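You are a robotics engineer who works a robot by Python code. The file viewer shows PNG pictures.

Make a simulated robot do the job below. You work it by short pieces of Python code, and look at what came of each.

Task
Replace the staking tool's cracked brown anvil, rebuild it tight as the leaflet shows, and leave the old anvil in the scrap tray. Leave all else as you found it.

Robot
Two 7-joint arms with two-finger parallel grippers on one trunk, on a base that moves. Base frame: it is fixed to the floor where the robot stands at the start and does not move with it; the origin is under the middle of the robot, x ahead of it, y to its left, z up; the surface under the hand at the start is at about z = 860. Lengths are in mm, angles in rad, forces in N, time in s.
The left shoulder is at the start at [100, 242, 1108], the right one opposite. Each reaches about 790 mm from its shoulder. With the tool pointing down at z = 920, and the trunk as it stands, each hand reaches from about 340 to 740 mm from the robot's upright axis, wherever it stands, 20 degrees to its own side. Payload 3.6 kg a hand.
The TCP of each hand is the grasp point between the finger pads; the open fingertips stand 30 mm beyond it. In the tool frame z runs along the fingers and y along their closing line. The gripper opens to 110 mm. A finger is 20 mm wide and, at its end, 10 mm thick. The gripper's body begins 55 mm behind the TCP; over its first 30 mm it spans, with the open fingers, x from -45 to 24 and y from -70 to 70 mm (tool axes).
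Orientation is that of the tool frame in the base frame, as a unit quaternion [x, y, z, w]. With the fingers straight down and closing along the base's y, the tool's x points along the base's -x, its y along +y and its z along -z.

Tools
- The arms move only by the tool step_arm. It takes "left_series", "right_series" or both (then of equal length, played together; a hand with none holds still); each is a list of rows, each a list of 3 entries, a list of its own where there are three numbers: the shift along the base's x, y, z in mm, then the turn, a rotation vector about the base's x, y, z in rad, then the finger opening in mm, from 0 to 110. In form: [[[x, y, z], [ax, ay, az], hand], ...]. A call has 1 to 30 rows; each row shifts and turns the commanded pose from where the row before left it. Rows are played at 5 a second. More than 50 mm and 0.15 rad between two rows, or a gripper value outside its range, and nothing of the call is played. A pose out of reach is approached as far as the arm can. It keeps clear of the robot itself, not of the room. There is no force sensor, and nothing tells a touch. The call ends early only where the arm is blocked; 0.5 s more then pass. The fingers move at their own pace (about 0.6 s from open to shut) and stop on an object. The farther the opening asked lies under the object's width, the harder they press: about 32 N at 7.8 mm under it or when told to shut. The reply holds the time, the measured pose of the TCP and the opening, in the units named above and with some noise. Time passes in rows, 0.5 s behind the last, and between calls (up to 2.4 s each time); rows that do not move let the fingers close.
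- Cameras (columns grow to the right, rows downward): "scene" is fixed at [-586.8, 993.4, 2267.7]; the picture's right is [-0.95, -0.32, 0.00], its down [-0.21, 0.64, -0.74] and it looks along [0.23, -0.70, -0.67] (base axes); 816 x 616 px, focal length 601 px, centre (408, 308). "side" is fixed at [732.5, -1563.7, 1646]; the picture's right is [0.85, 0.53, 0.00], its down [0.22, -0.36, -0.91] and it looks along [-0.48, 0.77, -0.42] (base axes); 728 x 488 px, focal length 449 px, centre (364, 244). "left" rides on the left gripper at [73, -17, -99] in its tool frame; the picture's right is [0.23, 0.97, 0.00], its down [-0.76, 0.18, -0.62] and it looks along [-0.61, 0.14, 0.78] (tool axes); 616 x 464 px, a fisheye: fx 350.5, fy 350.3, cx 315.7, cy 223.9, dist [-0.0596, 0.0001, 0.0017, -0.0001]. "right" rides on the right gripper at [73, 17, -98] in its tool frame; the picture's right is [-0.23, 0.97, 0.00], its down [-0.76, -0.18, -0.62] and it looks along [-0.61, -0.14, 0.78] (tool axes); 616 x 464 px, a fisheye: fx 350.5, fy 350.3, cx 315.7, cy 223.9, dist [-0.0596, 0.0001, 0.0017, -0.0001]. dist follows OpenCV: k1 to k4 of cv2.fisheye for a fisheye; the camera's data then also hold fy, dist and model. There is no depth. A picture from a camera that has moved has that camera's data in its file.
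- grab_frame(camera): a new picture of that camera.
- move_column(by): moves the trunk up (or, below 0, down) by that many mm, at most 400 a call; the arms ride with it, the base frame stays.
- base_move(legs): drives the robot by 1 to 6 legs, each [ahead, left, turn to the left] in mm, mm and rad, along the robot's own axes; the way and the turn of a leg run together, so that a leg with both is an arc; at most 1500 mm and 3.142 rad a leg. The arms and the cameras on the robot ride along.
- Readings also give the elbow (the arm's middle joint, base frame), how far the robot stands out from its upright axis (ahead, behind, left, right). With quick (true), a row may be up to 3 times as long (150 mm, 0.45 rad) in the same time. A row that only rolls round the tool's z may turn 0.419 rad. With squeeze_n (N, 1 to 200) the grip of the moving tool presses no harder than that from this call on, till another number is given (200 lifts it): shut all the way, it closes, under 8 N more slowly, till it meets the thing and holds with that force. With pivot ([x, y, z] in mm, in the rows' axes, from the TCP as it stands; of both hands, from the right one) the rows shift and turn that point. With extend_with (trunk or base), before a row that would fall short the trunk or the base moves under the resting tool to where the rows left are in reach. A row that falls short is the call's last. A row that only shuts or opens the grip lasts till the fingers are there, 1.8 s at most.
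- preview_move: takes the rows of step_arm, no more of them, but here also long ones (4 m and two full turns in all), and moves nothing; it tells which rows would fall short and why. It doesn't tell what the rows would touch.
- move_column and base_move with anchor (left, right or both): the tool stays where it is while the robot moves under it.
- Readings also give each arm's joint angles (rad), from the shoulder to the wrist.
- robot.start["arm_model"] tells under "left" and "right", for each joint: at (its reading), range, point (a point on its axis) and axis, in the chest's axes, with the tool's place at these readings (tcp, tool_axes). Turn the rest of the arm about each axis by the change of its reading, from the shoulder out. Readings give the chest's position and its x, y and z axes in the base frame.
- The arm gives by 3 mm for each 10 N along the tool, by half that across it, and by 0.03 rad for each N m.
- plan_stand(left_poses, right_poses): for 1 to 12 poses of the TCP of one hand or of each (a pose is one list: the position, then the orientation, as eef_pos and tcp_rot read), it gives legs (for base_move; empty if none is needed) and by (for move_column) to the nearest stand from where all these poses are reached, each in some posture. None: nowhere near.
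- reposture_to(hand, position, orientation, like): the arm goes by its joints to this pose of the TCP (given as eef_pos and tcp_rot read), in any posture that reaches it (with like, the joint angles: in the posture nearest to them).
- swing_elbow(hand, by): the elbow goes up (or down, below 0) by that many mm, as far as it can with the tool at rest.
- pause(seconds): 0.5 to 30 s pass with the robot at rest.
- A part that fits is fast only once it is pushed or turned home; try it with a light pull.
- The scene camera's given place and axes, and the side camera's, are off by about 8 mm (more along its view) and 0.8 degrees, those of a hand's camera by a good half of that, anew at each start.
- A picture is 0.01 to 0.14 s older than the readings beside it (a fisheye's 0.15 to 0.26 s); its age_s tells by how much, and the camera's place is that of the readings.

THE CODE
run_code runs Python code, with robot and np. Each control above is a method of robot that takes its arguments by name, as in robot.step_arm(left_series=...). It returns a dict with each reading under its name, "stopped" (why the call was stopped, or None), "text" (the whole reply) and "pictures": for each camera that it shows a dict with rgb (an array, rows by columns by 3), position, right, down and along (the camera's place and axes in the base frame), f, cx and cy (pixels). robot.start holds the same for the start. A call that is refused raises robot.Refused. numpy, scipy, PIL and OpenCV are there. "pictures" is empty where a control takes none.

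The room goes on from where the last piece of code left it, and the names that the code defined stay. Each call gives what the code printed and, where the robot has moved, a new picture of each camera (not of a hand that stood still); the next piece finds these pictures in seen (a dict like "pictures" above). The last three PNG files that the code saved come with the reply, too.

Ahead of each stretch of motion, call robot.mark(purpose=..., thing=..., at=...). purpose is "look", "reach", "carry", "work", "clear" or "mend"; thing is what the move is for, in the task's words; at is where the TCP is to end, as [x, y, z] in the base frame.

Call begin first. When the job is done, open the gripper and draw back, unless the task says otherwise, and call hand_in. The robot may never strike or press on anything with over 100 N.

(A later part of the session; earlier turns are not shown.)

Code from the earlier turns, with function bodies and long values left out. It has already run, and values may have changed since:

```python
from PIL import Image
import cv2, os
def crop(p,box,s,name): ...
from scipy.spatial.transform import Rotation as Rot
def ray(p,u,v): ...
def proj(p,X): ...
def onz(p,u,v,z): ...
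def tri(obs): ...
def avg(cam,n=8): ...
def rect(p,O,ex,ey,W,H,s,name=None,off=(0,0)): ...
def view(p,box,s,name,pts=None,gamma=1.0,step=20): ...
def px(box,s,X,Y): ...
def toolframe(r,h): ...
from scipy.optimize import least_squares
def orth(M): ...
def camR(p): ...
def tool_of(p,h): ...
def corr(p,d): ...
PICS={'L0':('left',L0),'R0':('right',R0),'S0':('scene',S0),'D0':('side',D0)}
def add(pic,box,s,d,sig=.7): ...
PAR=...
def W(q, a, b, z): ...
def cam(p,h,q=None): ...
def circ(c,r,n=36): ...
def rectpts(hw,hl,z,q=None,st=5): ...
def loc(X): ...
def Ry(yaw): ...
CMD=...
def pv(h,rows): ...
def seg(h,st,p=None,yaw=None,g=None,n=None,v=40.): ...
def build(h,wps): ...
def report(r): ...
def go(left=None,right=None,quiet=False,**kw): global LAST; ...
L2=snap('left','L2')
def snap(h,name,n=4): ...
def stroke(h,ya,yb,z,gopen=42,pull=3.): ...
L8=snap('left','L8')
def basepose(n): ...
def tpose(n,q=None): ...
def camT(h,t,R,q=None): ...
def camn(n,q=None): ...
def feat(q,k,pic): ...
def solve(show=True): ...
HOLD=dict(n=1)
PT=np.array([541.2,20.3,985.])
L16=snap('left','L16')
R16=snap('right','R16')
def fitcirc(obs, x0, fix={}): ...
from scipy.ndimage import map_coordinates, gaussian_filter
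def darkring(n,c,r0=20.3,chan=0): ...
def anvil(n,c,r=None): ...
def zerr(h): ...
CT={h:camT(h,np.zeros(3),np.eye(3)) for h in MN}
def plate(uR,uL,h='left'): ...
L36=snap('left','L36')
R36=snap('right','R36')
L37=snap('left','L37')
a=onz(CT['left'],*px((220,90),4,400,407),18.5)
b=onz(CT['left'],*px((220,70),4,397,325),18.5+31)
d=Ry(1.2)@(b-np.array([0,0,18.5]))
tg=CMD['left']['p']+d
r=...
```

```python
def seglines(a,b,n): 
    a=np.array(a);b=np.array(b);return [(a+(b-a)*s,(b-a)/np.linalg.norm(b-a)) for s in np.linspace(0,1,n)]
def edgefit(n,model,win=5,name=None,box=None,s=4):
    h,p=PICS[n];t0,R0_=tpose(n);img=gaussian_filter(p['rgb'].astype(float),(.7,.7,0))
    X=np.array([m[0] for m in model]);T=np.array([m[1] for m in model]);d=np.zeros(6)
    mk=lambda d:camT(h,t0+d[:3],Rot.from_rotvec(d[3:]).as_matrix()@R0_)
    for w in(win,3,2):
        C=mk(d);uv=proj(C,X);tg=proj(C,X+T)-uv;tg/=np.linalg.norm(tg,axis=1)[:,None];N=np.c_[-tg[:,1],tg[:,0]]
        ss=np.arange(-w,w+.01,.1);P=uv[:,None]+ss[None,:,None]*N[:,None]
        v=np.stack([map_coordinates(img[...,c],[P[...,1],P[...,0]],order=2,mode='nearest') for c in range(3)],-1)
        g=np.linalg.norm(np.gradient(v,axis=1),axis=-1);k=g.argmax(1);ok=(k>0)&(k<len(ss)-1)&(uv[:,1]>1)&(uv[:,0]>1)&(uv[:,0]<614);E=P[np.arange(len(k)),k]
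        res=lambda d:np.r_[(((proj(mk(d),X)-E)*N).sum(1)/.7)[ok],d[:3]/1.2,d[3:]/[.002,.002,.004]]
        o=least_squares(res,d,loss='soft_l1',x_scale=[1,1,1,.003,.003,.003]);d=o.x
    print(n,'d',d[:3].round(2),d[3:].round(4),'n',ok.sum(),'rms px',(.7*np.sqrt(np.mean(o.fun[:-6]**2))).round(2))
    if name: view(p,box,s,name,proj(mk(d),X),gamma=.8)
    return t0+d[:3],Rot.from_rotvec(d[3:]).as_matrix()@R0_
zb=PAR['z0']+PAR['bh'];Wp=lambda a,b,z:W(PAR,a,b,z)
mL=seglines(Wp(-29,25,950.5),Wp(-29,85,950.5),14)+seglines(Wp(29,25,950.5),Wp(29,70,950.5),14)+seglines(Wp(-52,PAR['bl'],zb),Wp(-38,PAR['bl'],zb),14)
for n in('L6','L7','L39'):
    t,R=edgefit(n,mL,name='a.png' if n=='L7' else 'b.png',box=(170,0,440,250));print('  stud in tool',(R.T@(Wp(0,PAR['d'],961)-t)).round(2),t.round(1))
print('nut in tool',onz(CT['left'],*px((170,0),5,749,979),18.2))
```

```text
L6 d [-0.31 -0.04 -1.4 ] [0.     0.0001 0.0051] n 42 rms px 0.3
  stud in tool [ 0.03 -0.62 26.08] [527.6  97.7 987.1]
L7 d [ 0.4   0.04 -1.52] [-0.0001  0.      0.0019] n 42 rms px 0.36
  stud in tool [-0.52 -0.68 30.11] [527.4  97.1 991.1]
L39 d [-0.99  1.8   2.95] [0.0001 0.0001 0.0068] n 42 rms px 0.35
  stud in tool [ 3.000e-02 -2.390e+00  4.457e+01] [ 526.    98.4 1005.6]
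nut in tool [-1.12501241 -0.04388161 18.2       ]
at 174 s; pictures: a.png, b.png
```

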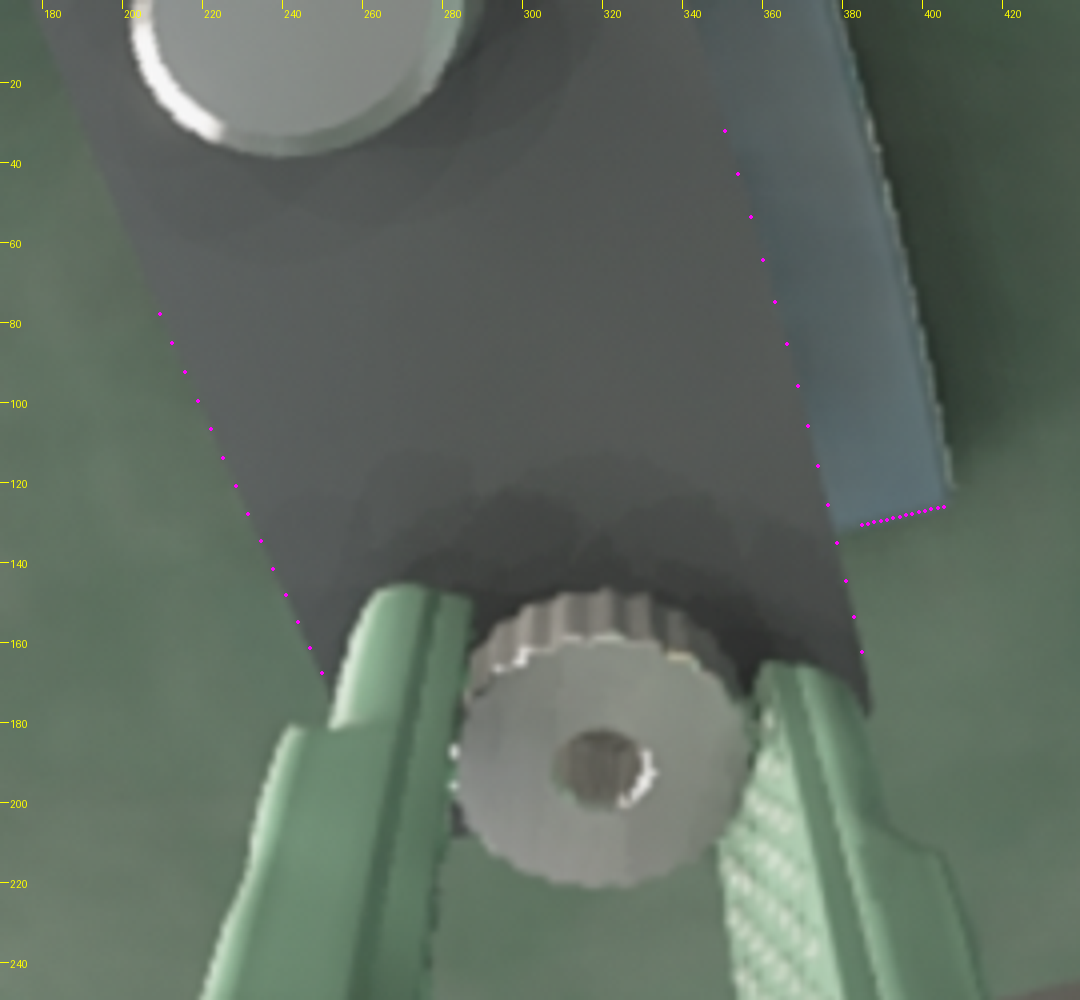

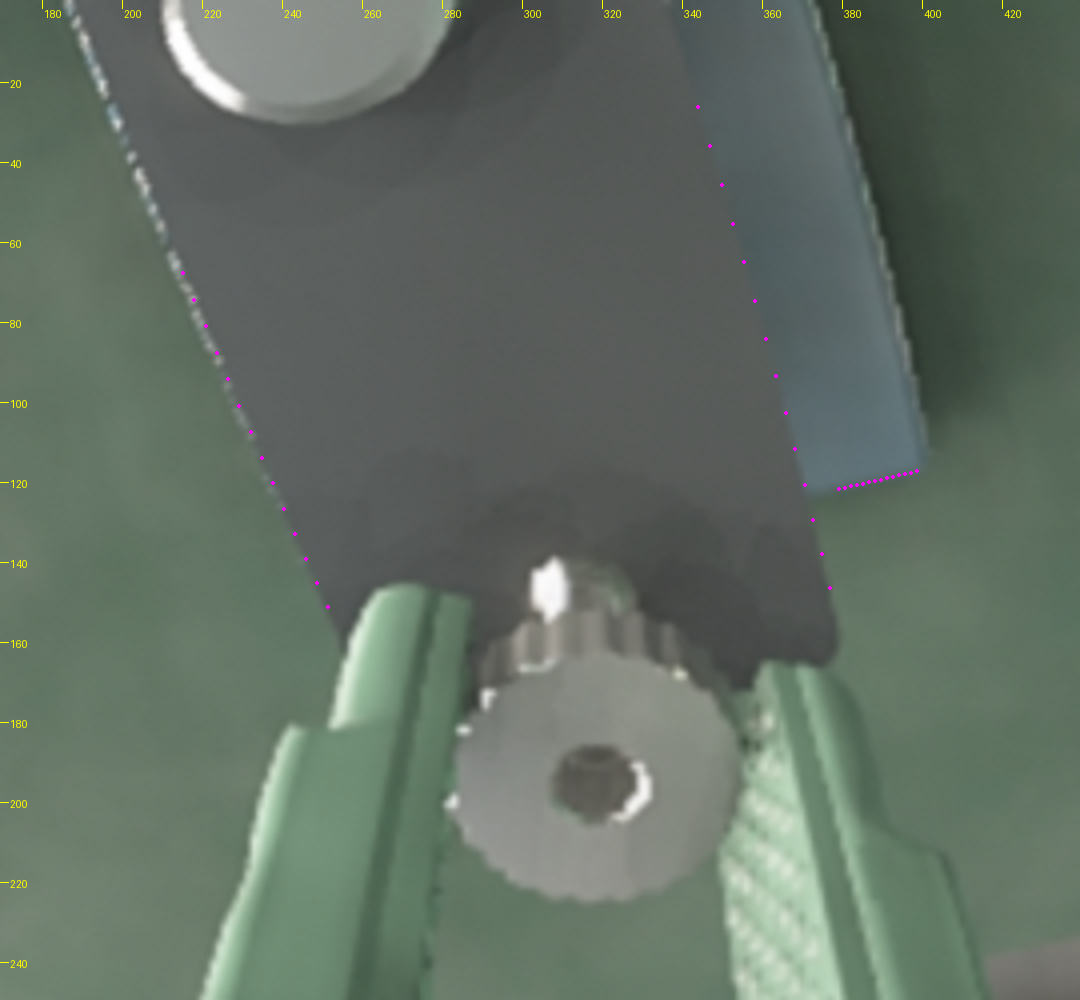

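```python
r=go(left=[dict(p=[529.2,95.8,998],n=2),dict(p=[529.2,95.8,992],n=3)])
if zerr('left')<1.5: r=go(left=[dict(p=[529.2,95.8,987.5],n=2),HOLD])
L40=snap('left','L40')
view(L40,(170,0,440,250),4,'a.png',gamma=.8)
t,R=edgefit('L40',mL);print('  stud in tool',(R.T@(Wp(0,PAR['d'],961)-t)).round(2),t.round(1))
```

```text
left cmd [529.2  95.8 992. ] 1.2 err [-2.4  0.9 -0.1] [-0.001  0.002 -0.009] gap 29.2 j [2.4, 0.328, -2.162, 1.62, 2.576, -1.457, 2.628]
right cmd [ 515. -185. 1020.] 0.15 err [-0.5 -1.7  2.1] [-0.004 -0.     0.006] gap 70.8 j [2.307, 0.663, -1.916, 1.745, -1.751, 1.805, -2.866]
t 174.9 stopped None chest [81.6, 0.1, 1108.8]
left cmd [529.2  95.8 987.5] 1.2 err [-2.5  0.8  4.4] [-0.002 -0.001 -0.009] gap 29.2 j [2.398, 0.326, -2.162, 1.616, 2.574, -1.457, 2.627]
right cmd [ 515. -185. 1020.] 0.15 err [-2.  -0.8  1.8] [-0.004 -0.     0.006] gap 70.8 j [2.306, 0.663, -1.916, 1.745, -1.751, 1.803, -2.866]
t 175.6 stopped None chest [81.0, 0.5, 1107.6]
L40 tool [526.47  95.23 991.06] d [-2.73 -0.57  3.56] [-0.0008 -0.0016 -0.0075]
L40 d [ 0.11 -0.05 -0.53] [-0.0001  0.      0.004 ] n 42 rms px 0.34
  stud in tool [-2.05 -0.69 29.95] [526.7  95.9 990.9]
at 176 s; pictures: scene, left, side, a.png
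```

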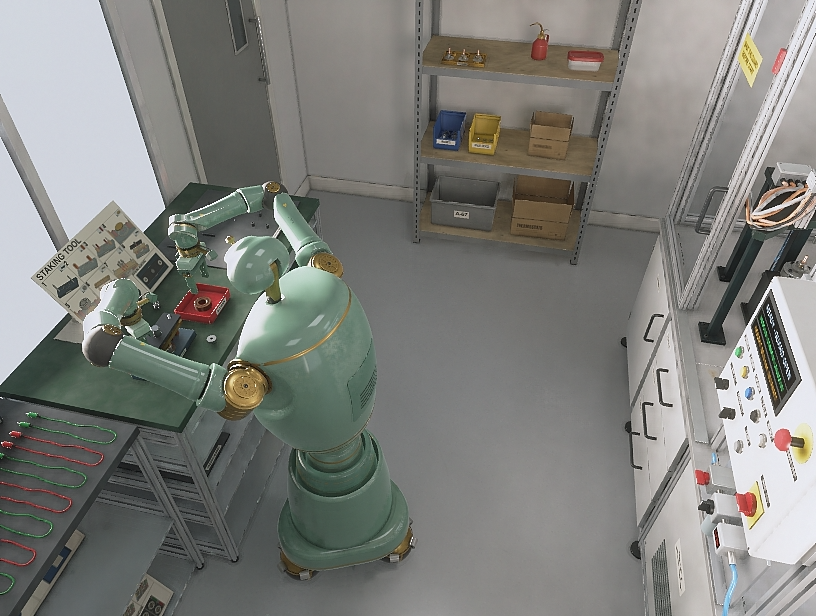

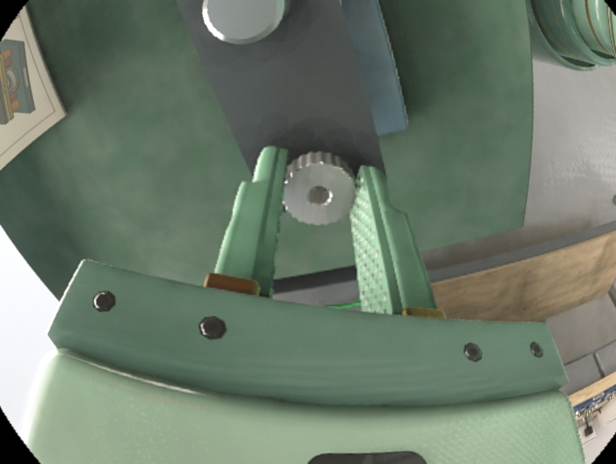

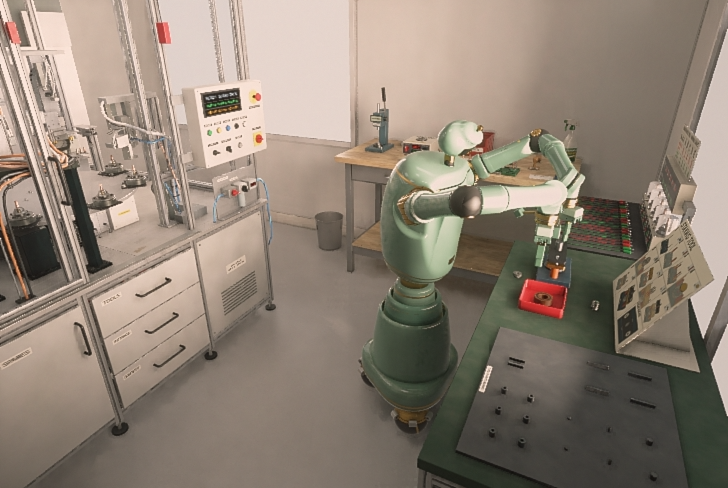

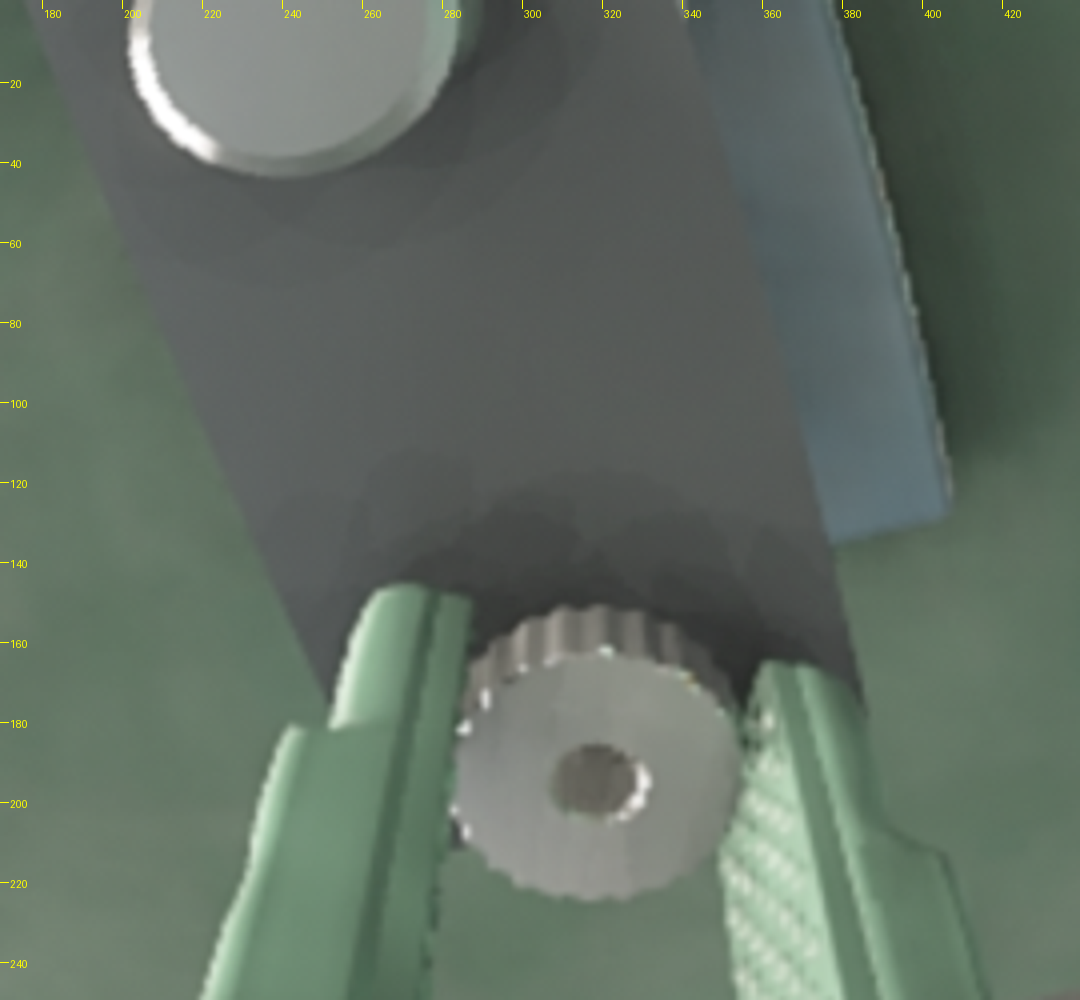

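```python
robot.mark(purpose='work',thing='left thumb nut',at=[528,97,984])
r=go(left=[dict(p=[528.5,96.9,988],yaw=0.16),dict(yaw=-4.3),HOLD])
L41=snap('left','L41')
view(L41,(200,60,440,280),4,'a.png',gamma=.8);view(L2,(200,60,440,280),4,'b.png',gamma=.8)
```

```text
left cmd [528.5  96.9 988. ] -4.3 err [-0.6 -0.7  2.8] [-0.003 -0.008  0.001] gap 29.2 j [1.691, 0.403, -1.194, 1.621, 2.428, -2.449, -2.168]
right cmd [ 515. -185. 1020.] 0.15 err [-0.  -2.1  1.4] [-0.004 -0.     0.006] gap 70.8 j [2.297, 0.663, -1.918, 1.744, -1.752, 1.796, -2.862]
t 179.6 stopped None chest [81.0, -0.7, 1112.1]
L41 tool [528.98  95.38 990.37] d [ 0.48 -1.52  2.37] [-0.0032 -0.0076  0.0021]
at 180 s; pictures: scene, left, side, a.png, b.png
```

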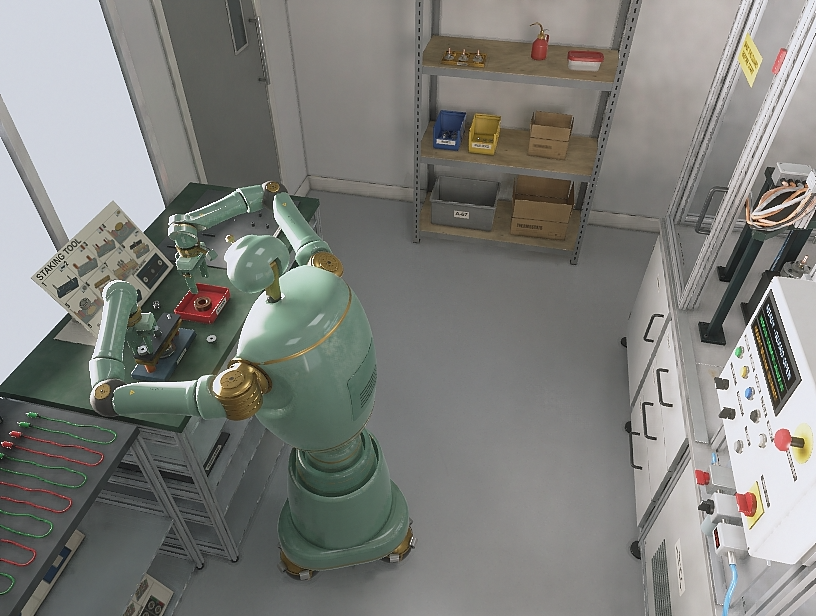

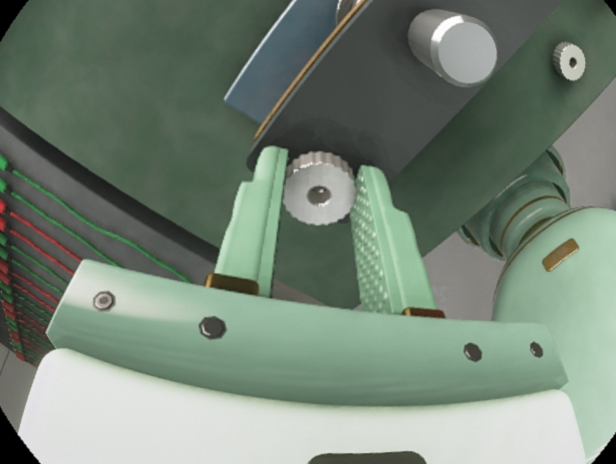

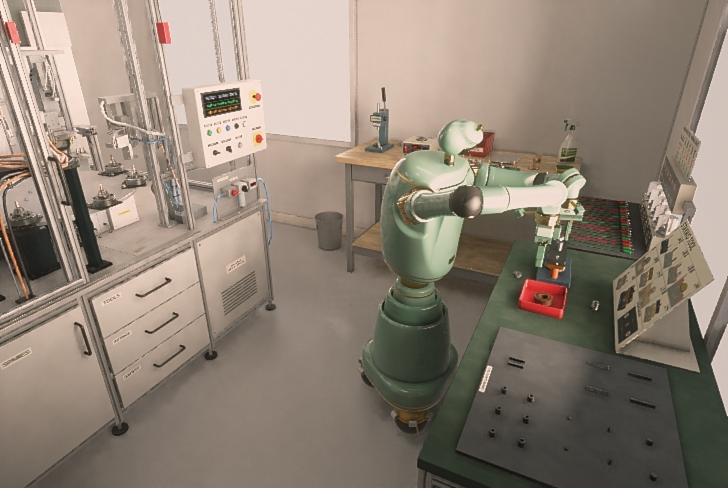

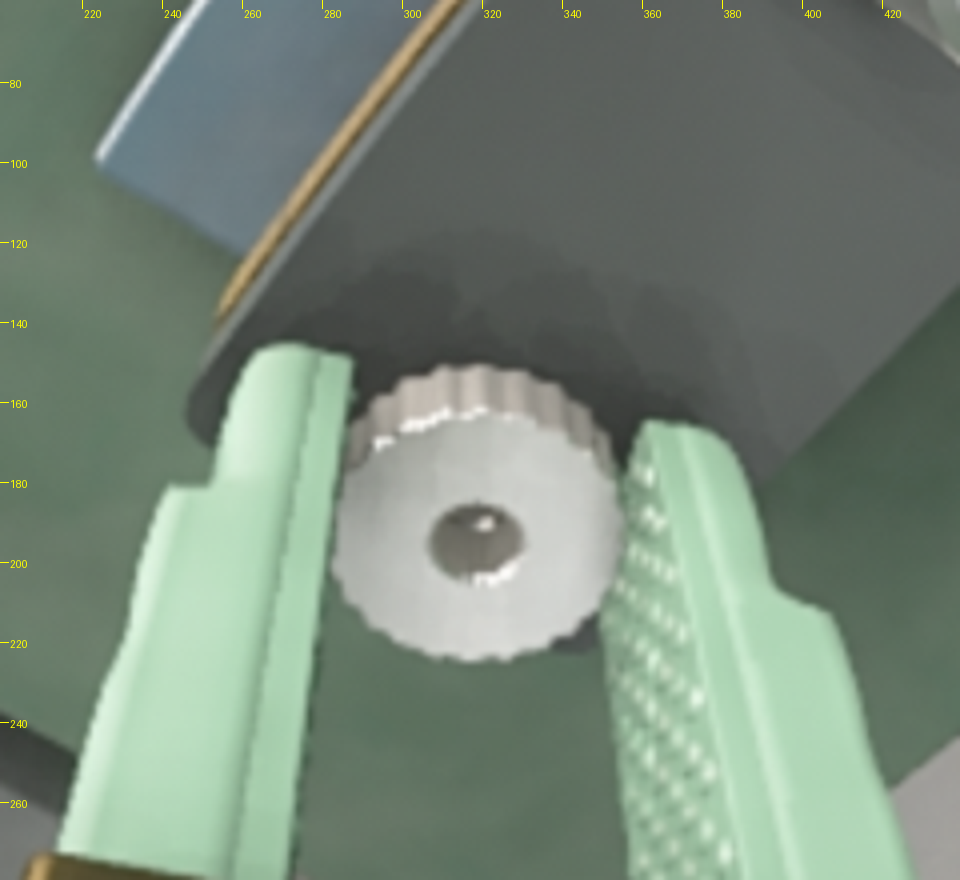

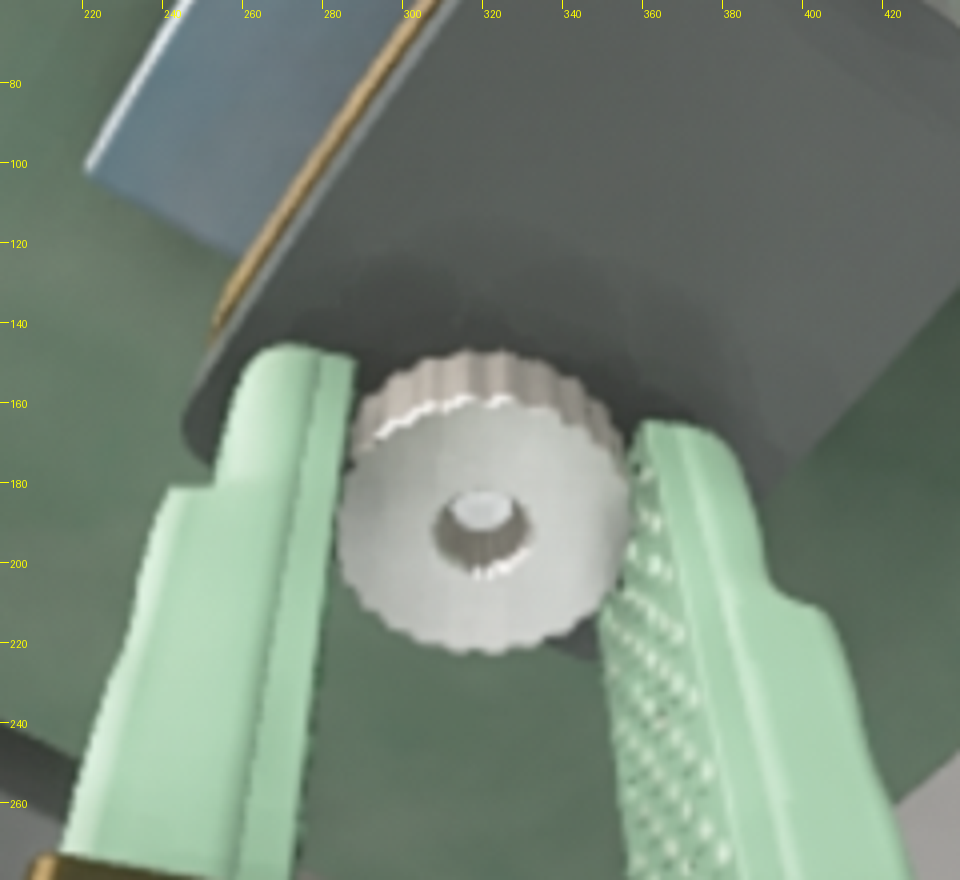

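```python
z1=LAST['left_eef_pos'][2]
r=go(left=[dict(p=[528.5,96.9,994])]);z2=r['left_eef_pos'][2];print(z1,z2)
if z2-z1<1.2:
    CMDP=np.array([528.4,97.1,988.5])
    go(left=[dict(g=42),dict(p=CMDP,yaw=-4.16),dict(yaw=1.2)],quiet=True)
    r=go(left=[dict(g=0),dict(yaw=-4.3),HOLD])
L42=snap('left','L42')
view(L42,(200,60,440,280),4,'a.png',gamma=.8)
```

```text
left cmd [528.5  96.9 994. ] -4.3 err [-0.5 -0.8 -3.2] [-0.002 -0.003  0.001] gap 29.2 j [1.696, 0.403, -1.199, 1.623, 2.431, -2.449, -2.164]
right cmd [ 515. -185. 1020.] 0.15 err [ 1.9 -0.8  0.6] [-0.004  0.002  0.006] gap 70.8 j [2.299, 0.663, -1.918, 1.744, -1.752, 1.798, -2.864]
t 180.1 stopped None chest [82.2, -1.8, 1110.8]
990.8 990.8
left cmd [528.4  97.1 988.5] -4.3 err [ 0.2  1.9 -0.3] [ 0.002 -0.001 -0.008] gap 28.1 j [1.695, 0.408, -1.21, 1.621, 2.421, -2.431, -2.192]
right cmd [ 515. -185. 1020.] 0.15 err [-0.2 -1.1  2.3] [-0.004  0.002  0.006] gap 70.8 j [2.297, 0.663, -1.918, 1.744, -1.752, 1.796, -2.862]
t 187.8 stopped None chest [81.3, -0.2, 1111.3]
L42 tool [528.94  96.39 987.85] d [ 0.54 -0.71 -0.65] [-0.0007 -0.0003 -0.0061]
at 188 s; pictures: scene, left, side, a.png
```

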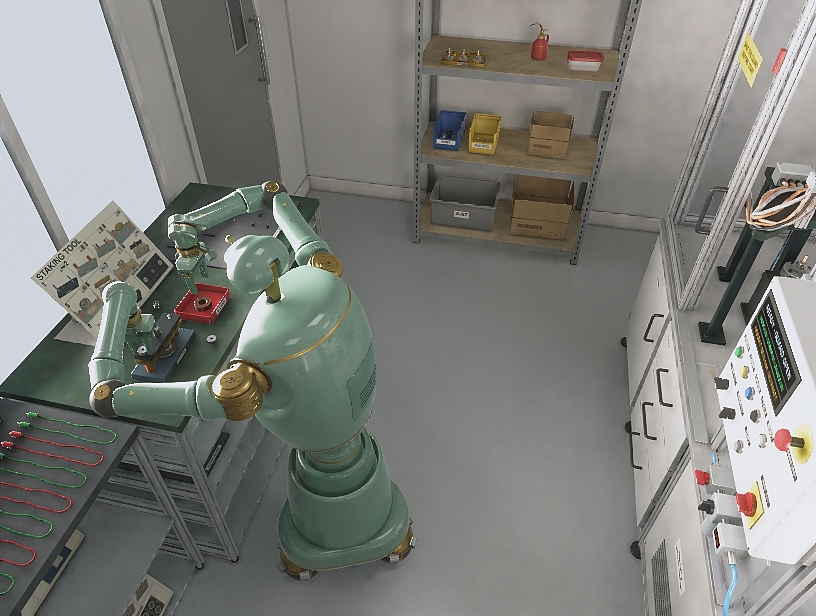

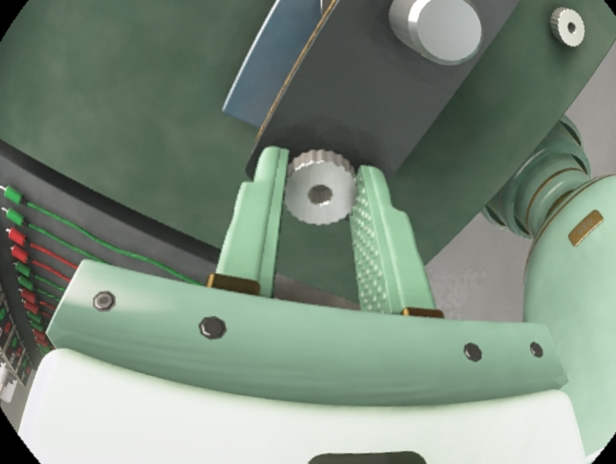

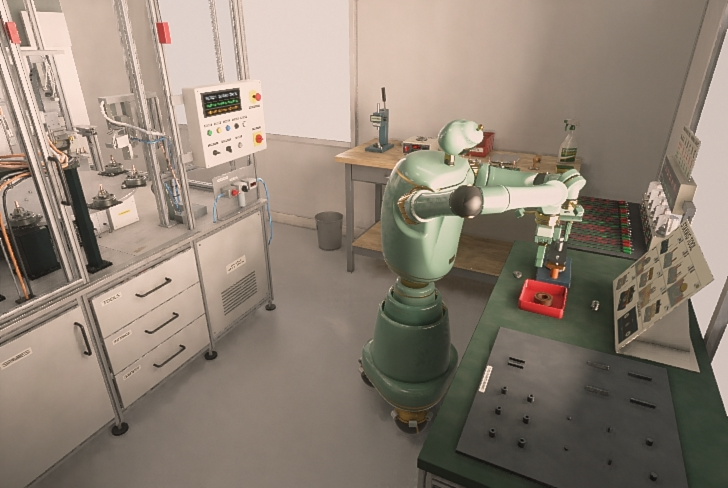

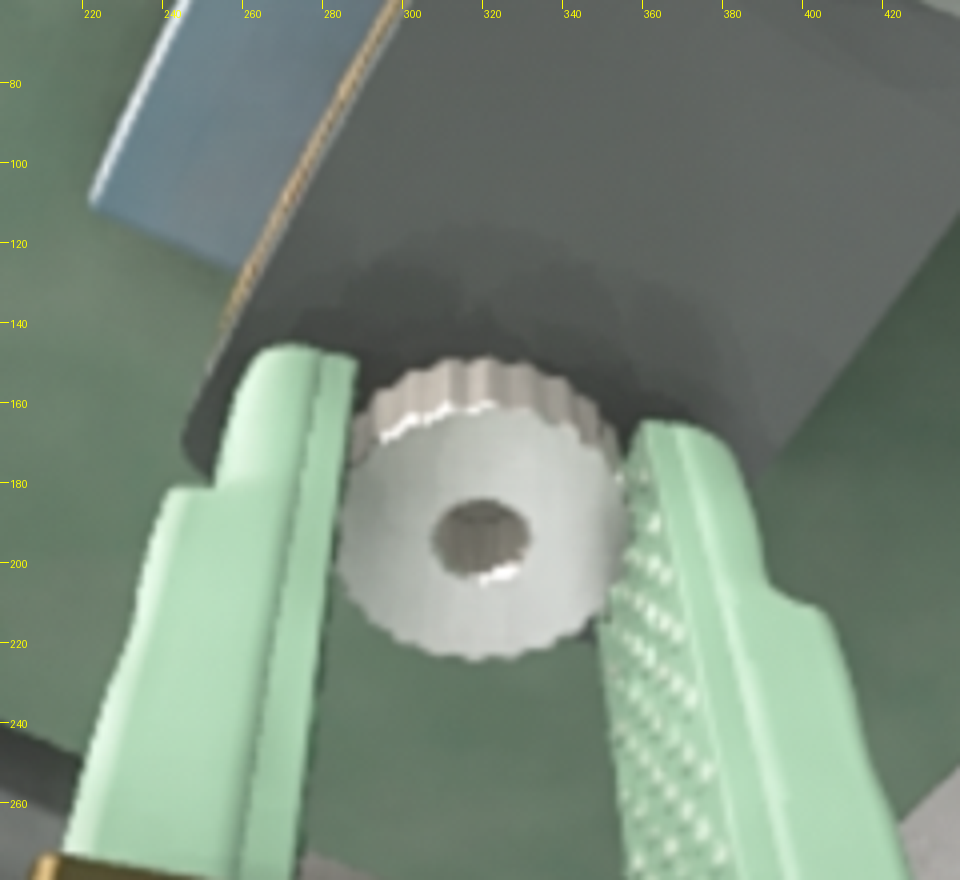

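```python
def back(h,p,ya):
    y=CMD[h]['yaw'];go(**{h:[dict(g=42),dict(p=p,yaw=y+np.sign(ya-y)*.14),dict(yaw=ya)]},quiet=True)
for z in(987.4,986.3):
    back('left',[528.4,97.1,z],1.2)
    r=go(left=[dict(g=0),dict(yaw=-4.3),HOLD])
    if r['stopped']:break
L43=snap('left','L43')
view(L43,(200,60,440,280),4,'a.png',gamma=.8)
```

```text
left cmd [528.4  97.1 987.4] -4.3 err [-1.4 -0.4 -1. ] [-0.002 -0.003 -0.008] gap 28.9 j [1.693, 0.408, -1.208, 1.625, 2.417, -2.429, -2.192]
right cmd [ 515. -185. 1020.] 0.15 err [-0.3 -1.6  2.1] [-0.004  0.002  0.006] gap 70.8 j [2.3, 0.663, -1.918, 1.745, -1.752, 1.799, -2.864]
t 195.5 stopped None chest [81.7, -0.5, 1110.8]
left cmd [528.4  97.1 986.3] -4.3 err [ 0.6  0.9 -1.2] [ 0.002 -0.001 -0.002] gap 28.2 j [1.681, 0.408, -1.201, 1.627, 2.416, -2.44, -2.18]
right cmd [ 515. -185. 1020.] 0.15 err [-0.  -1.4  1.1] [-0.004  0.002  0.006] gap 70.8 j [2.295, 0.661, -1.918, 1.744, -1.754, 1.794, -2.862]
t 203.6 stopped None chest [81.2, -0.8, 1111.7]
L43 tool [528.67  96.51 984.85] d [ 0.27 -0.59 -1.45] [ 0.0009 -0.0024 -0.0031]
at 204 s; pictures: scene, side, a.png
```

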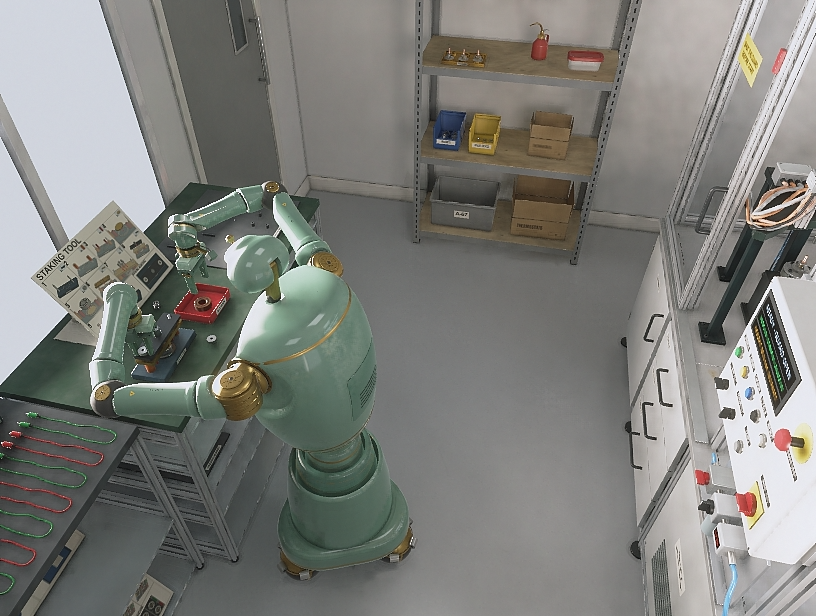

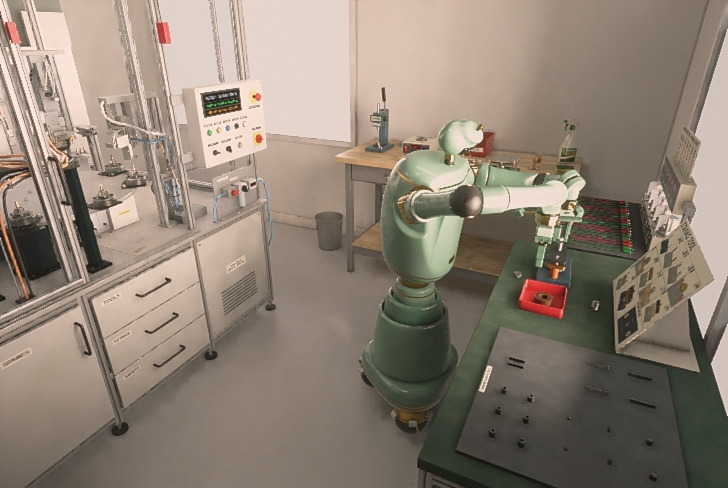

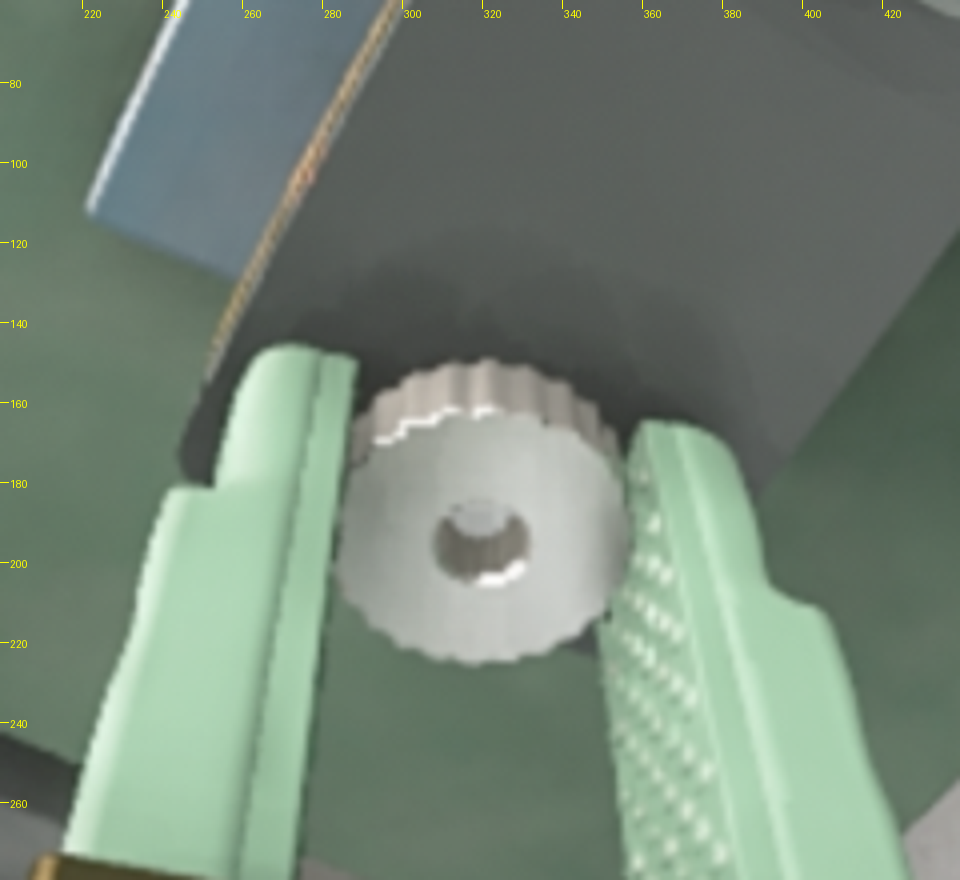

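```python
def yawerr(h):
    t,R=toolframe(LAST,h);return Rot.from_matrix(R@Ry(CMD[h]['yaw']).T).as_rotvec()[2]
STR=[]
def tighten(h,ymin,step=.65,box=(270,135,370,235),lim=.014):
    while CMD[h]['yaw']-step>=ymin-1e-6:
        r=go(**{h:[dict(yaw=CMD[h]['yaw']-step,n=3)]},quiet=True)
        p=avg(h,2);STR.append(p['rgb'][box[1]:box[3],box[0]:box[2]])
        print(round(CMD[h]['yaw'],2),'lag',round(yawerr(h),4),'gap',r[h+'_finger_gap'],'z',r[h+'_eef_pos'][2],'stop',r['stopped'])
        if r['stopped'] or yawerr(h)>lim: break
def strip(name):
    ims=STR+[np.zeros_like(STR[0])]*(-len(STR)%5);a=np.vstack([np.hstack(ims[i:i+5]) for i in range(0,len(ims),5)])
    Image.fromarray(a).resize((a.shape[1]*3,a.shape[0]*3),Image.BICUBIC).save(name)
back('left',[528.4,97.1,985.0],1.2)
r=go(left=[dict(g=0)]);STR.append(avg('left',2)['rgb'][135:235,270:370])
tighten('left',-4.35)
strip('a.png')
```

```text
left cmd [528.4  97.1 985. ] 1.2 err [-0.3 -0.1  0.4] [ 0.002  0.001 -0.002] gap 29.0 j [2.405, 0.312, -2.204, 1.625, 2.574, -1.408, 2.602]
right cmd [ 515. -185. 1020.] 0.15 err [ 0.4 -1.3  1.9] [-0.004  0.002  0.006] gap 70.8 j [2.3, 0.663, -1.918, 1.744, -1.752, 1.798, -2.864]
t 208.7 stopped None chest [80.6, 1.1, 1111.3]
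0.55 lag -0.0033 gap 29.0 z 985.3 stop None
-0.1 lag -0.002 gap 29.0 z 984.4 stop None
-0.75 lag 0.0027 gap 29.0 z 984.3 stop None
-1.4 lag -0.0023 gap 29.0 z 983.2 stop None
-2.05 lag -0.0022 gap 29.0 z 984.6 stop None
-2.7 lag 0.0042 gap 29.0 z 984.5 stop None
-3.35 lag 0.0041 gap 29.0 z 983.6 stop None
-4.0 lag 0.0027 gap 29.0 z 983.5 stop None
at 216 s; pictures: scene, left, side, a.png
```

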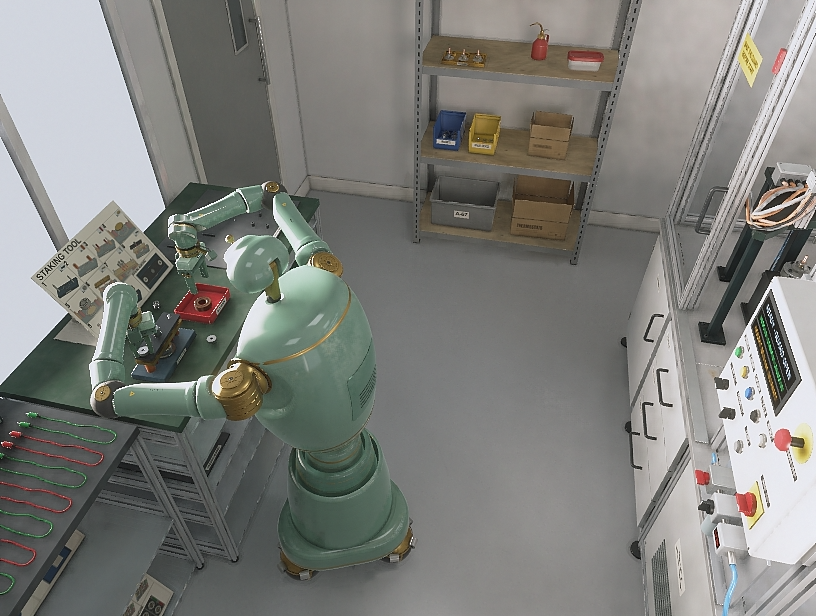

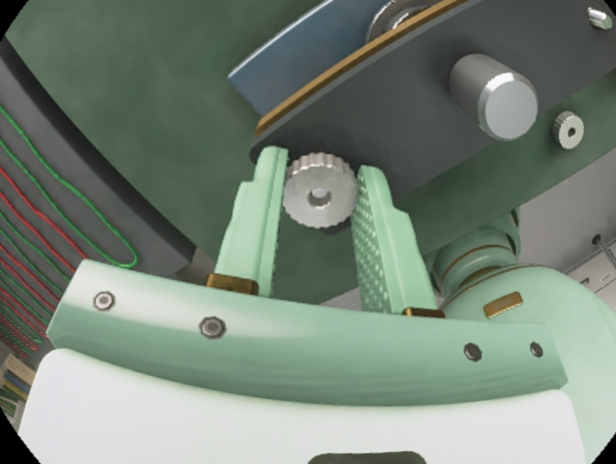

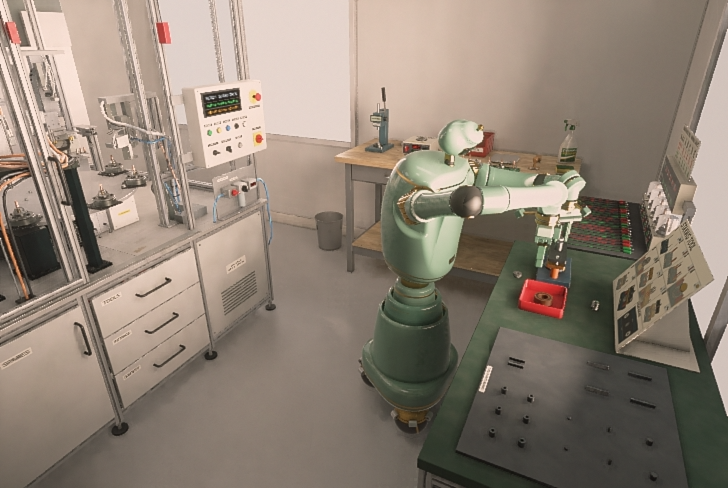

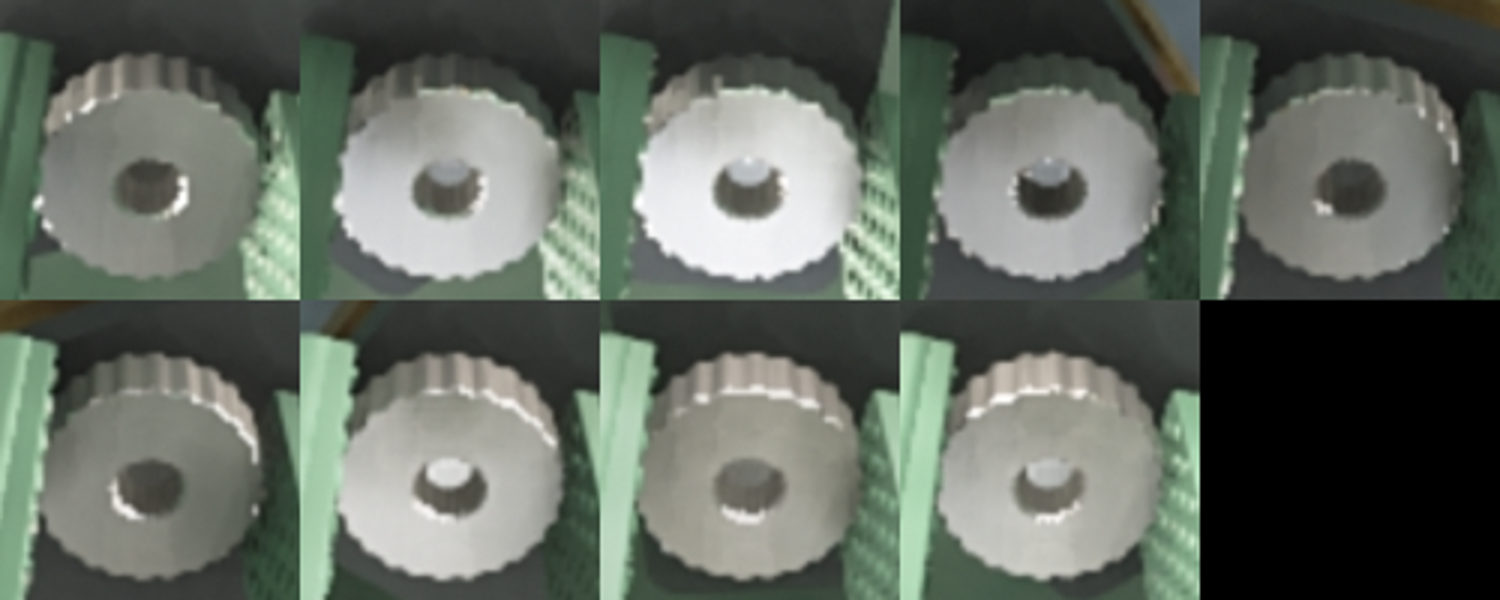

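```python
def unwrap(h,img,uc,zt,off=(0,0)):
    C=CT[h];c=onz(C,*uc,zt);A=np.linspace(-1.1,1.1,440);zs=np.linspace(-2,11,40)
    X=np.stack(np.broadcast_arrays(c[0]+14.8*np.cos(A)[None],c[1]+14.8*np.sin(A)[None],zt+zs[:,None]),-1);uv=(proj(C,X)-off).astype(np.float32)
    a=cv2.remap(img,uv[...,0],uv[...,1],cv2.INTER_CUBIC)
    A=np.pi+np.linspace(-1.1,1.1,440);rs=np.linspace(13,17,30)
    X=np.stack(np.broadcast_arrays(c[0]+rs[:,None]*np.cos(A)[None],c[1]+rs[:,None]*np.sin(A)[None],zt),-1);uv=(proj(C,X)-off).astype(np.float32)
    b=cv2.remap(img,uv[...,0],uv[...,1],cv2.INTER_CUBIC)
    g=b.astype(float).mean(-1);e=((g-g[-3:].mean(0))/(g[:3].mean(0)-g[-3:].mean(0)+1e-3)).mean(0);e=e-np.polyval(np.polyfit(A,e,4),A)
    w=np.hanning(len(A));F={n:np.sum(w*e*np.exp(1j*n*A)) for n in range(16,36)}
    return np.vstack([a,b]),F
rows=[]
for s in STR:
    im,F=unwrap('left',s,(319.3,197.3),16.5,(270,135));rows.append(im);n=max(F,key=lambda k:abs(F[k]));print(n,round(abs(F[24]),1),round(np.angle(F[24]),2))
Image.fromarray(np.vstack(rows)).resize((1320,1260),Image.BICUBIC).save('a.png')
```

```text
24 8.9 2.32
24 10.2 2.35
24 8.3 2.14
25 7.1 1.9
23 8.1 2.39
24 8.4 2.31
25 8.0 2.2
25 7.3 2.03
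25 8.5 2.23
at 216 s; pictures: a.png
```

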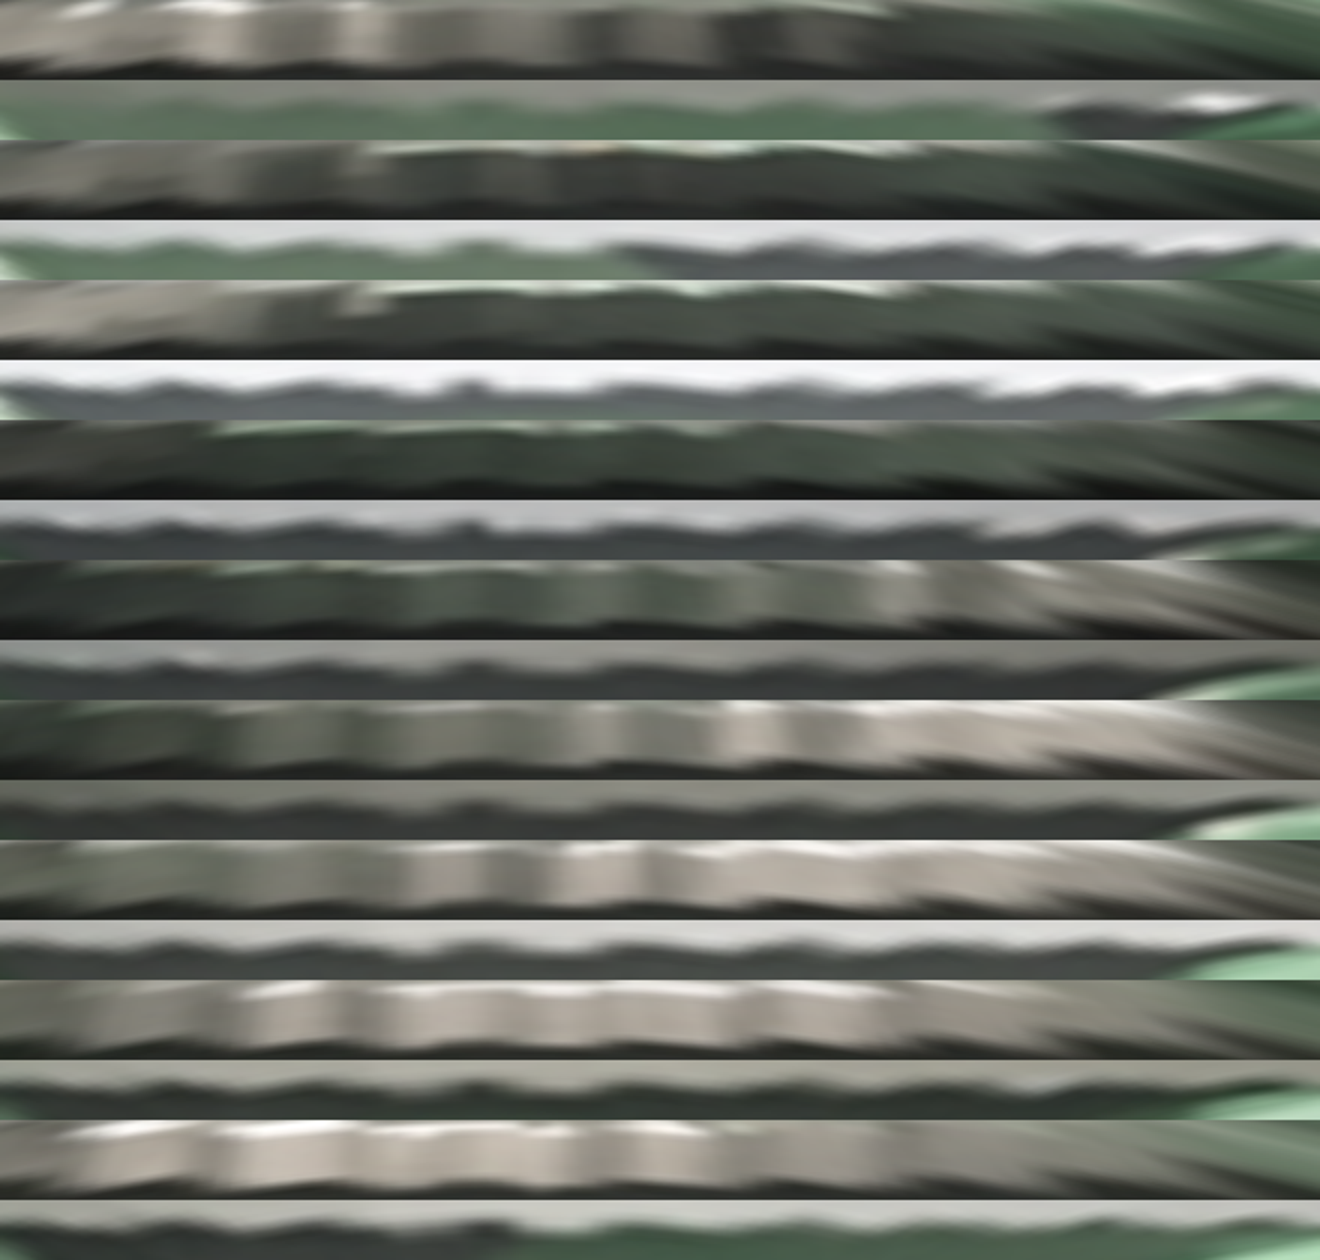

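```python
def phase(h,uc,zt):
    im,F=unwrap(h,avg(h,2)['rgb'],uc,zt);return np.angle(F[24])
def tighten(h,ymin,uc,zt,step=.39,box=(270,135,370,235),lim=.02,n=2):
    ph0=phase(h,uc,zt)
    while CMD[h]['yaw']-step>=ymin-1e-6:
        r=go(**{h:[dict(yaw=CMD[h]['yaw']-step,n=n)]},quiet=True)
        p=avg(h,2);STR.append(p['rgb'][box[1]:box[3],box[0]:box[2]]);dph=np.angle(np.exp(1j*(phase(h,uc,zt)-ph0)))
        print(round(CMD[h]['yaw'],2),'lag',round(yawerr(h),4),'dphase',round(dph,2),'gap',r[h+'_finger_gap'],'z',r[h+'_eef_pos'][2],'stop',r['stopped'])
        if r['stopped'] or yawerr(h)>lim or abs(dph)>1.0: return True
    return False
pv('left',[[[0,0,0],[0,0,-.39],0]]*3)
STR=STR[-1:]
done=tighten('left',-5.2,(319.3,197.3),16.5);print(done);strip('a.png');print(LAST['text'])
```

```text
every row is in reach
-4.39 lag 0.0014 dphase 0.39 gap 29.0 z 983.9 stop None
-4.78 lag -0.0003 dphase 0.6 gap 29.0 z 983.9 stop None
-5.17 lag -0.0032 dphase 0.51 gap 29.0 z 984.1 stop None
False
t: 218.8
left_eef_pos: [528.6, 97.7, 984.1]
left_tcp_rot: [-0.527, 0.85, -0.001, 0.001]
left_finger_gap: 29.0
left_joint angles: [1.592, 0.368, -1.07, 1.63, 2.499, -2.66, -2.885]
left_elbow: [397.1, 329.2, 1059.3]
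right_eef_pos: [515.6, -186.3, 1021.5]
right_tcp_rot: [-0.078, 0.997, -0.002, -0.001]
right_finger_gap: 70.8
right_joint angles: [2.3, 0.663, -1.918, 1.745, -1.752, 1.799, -2.864]
right_elbow: [334.1, -408.8, 1224.8]
left joints allow a turn about the tool's z of: [0.175, -6.283]
trunk travel left (down, up): [-225.0, 538.0]
robot x, y, heading: [1.4, 5.8, -0.001]
stands out: [588.0, 272.0, 403.0, 485.0]
chest position: [81.8, 0.1, 1110.6]
chest axes: [[0.9744, 0.0001, -0.225], [0.0, 1.0, 0.0002], [0.225, -0.0002, 0.9744]]
at 219 s; pictures: scene, left, side, a.png
```

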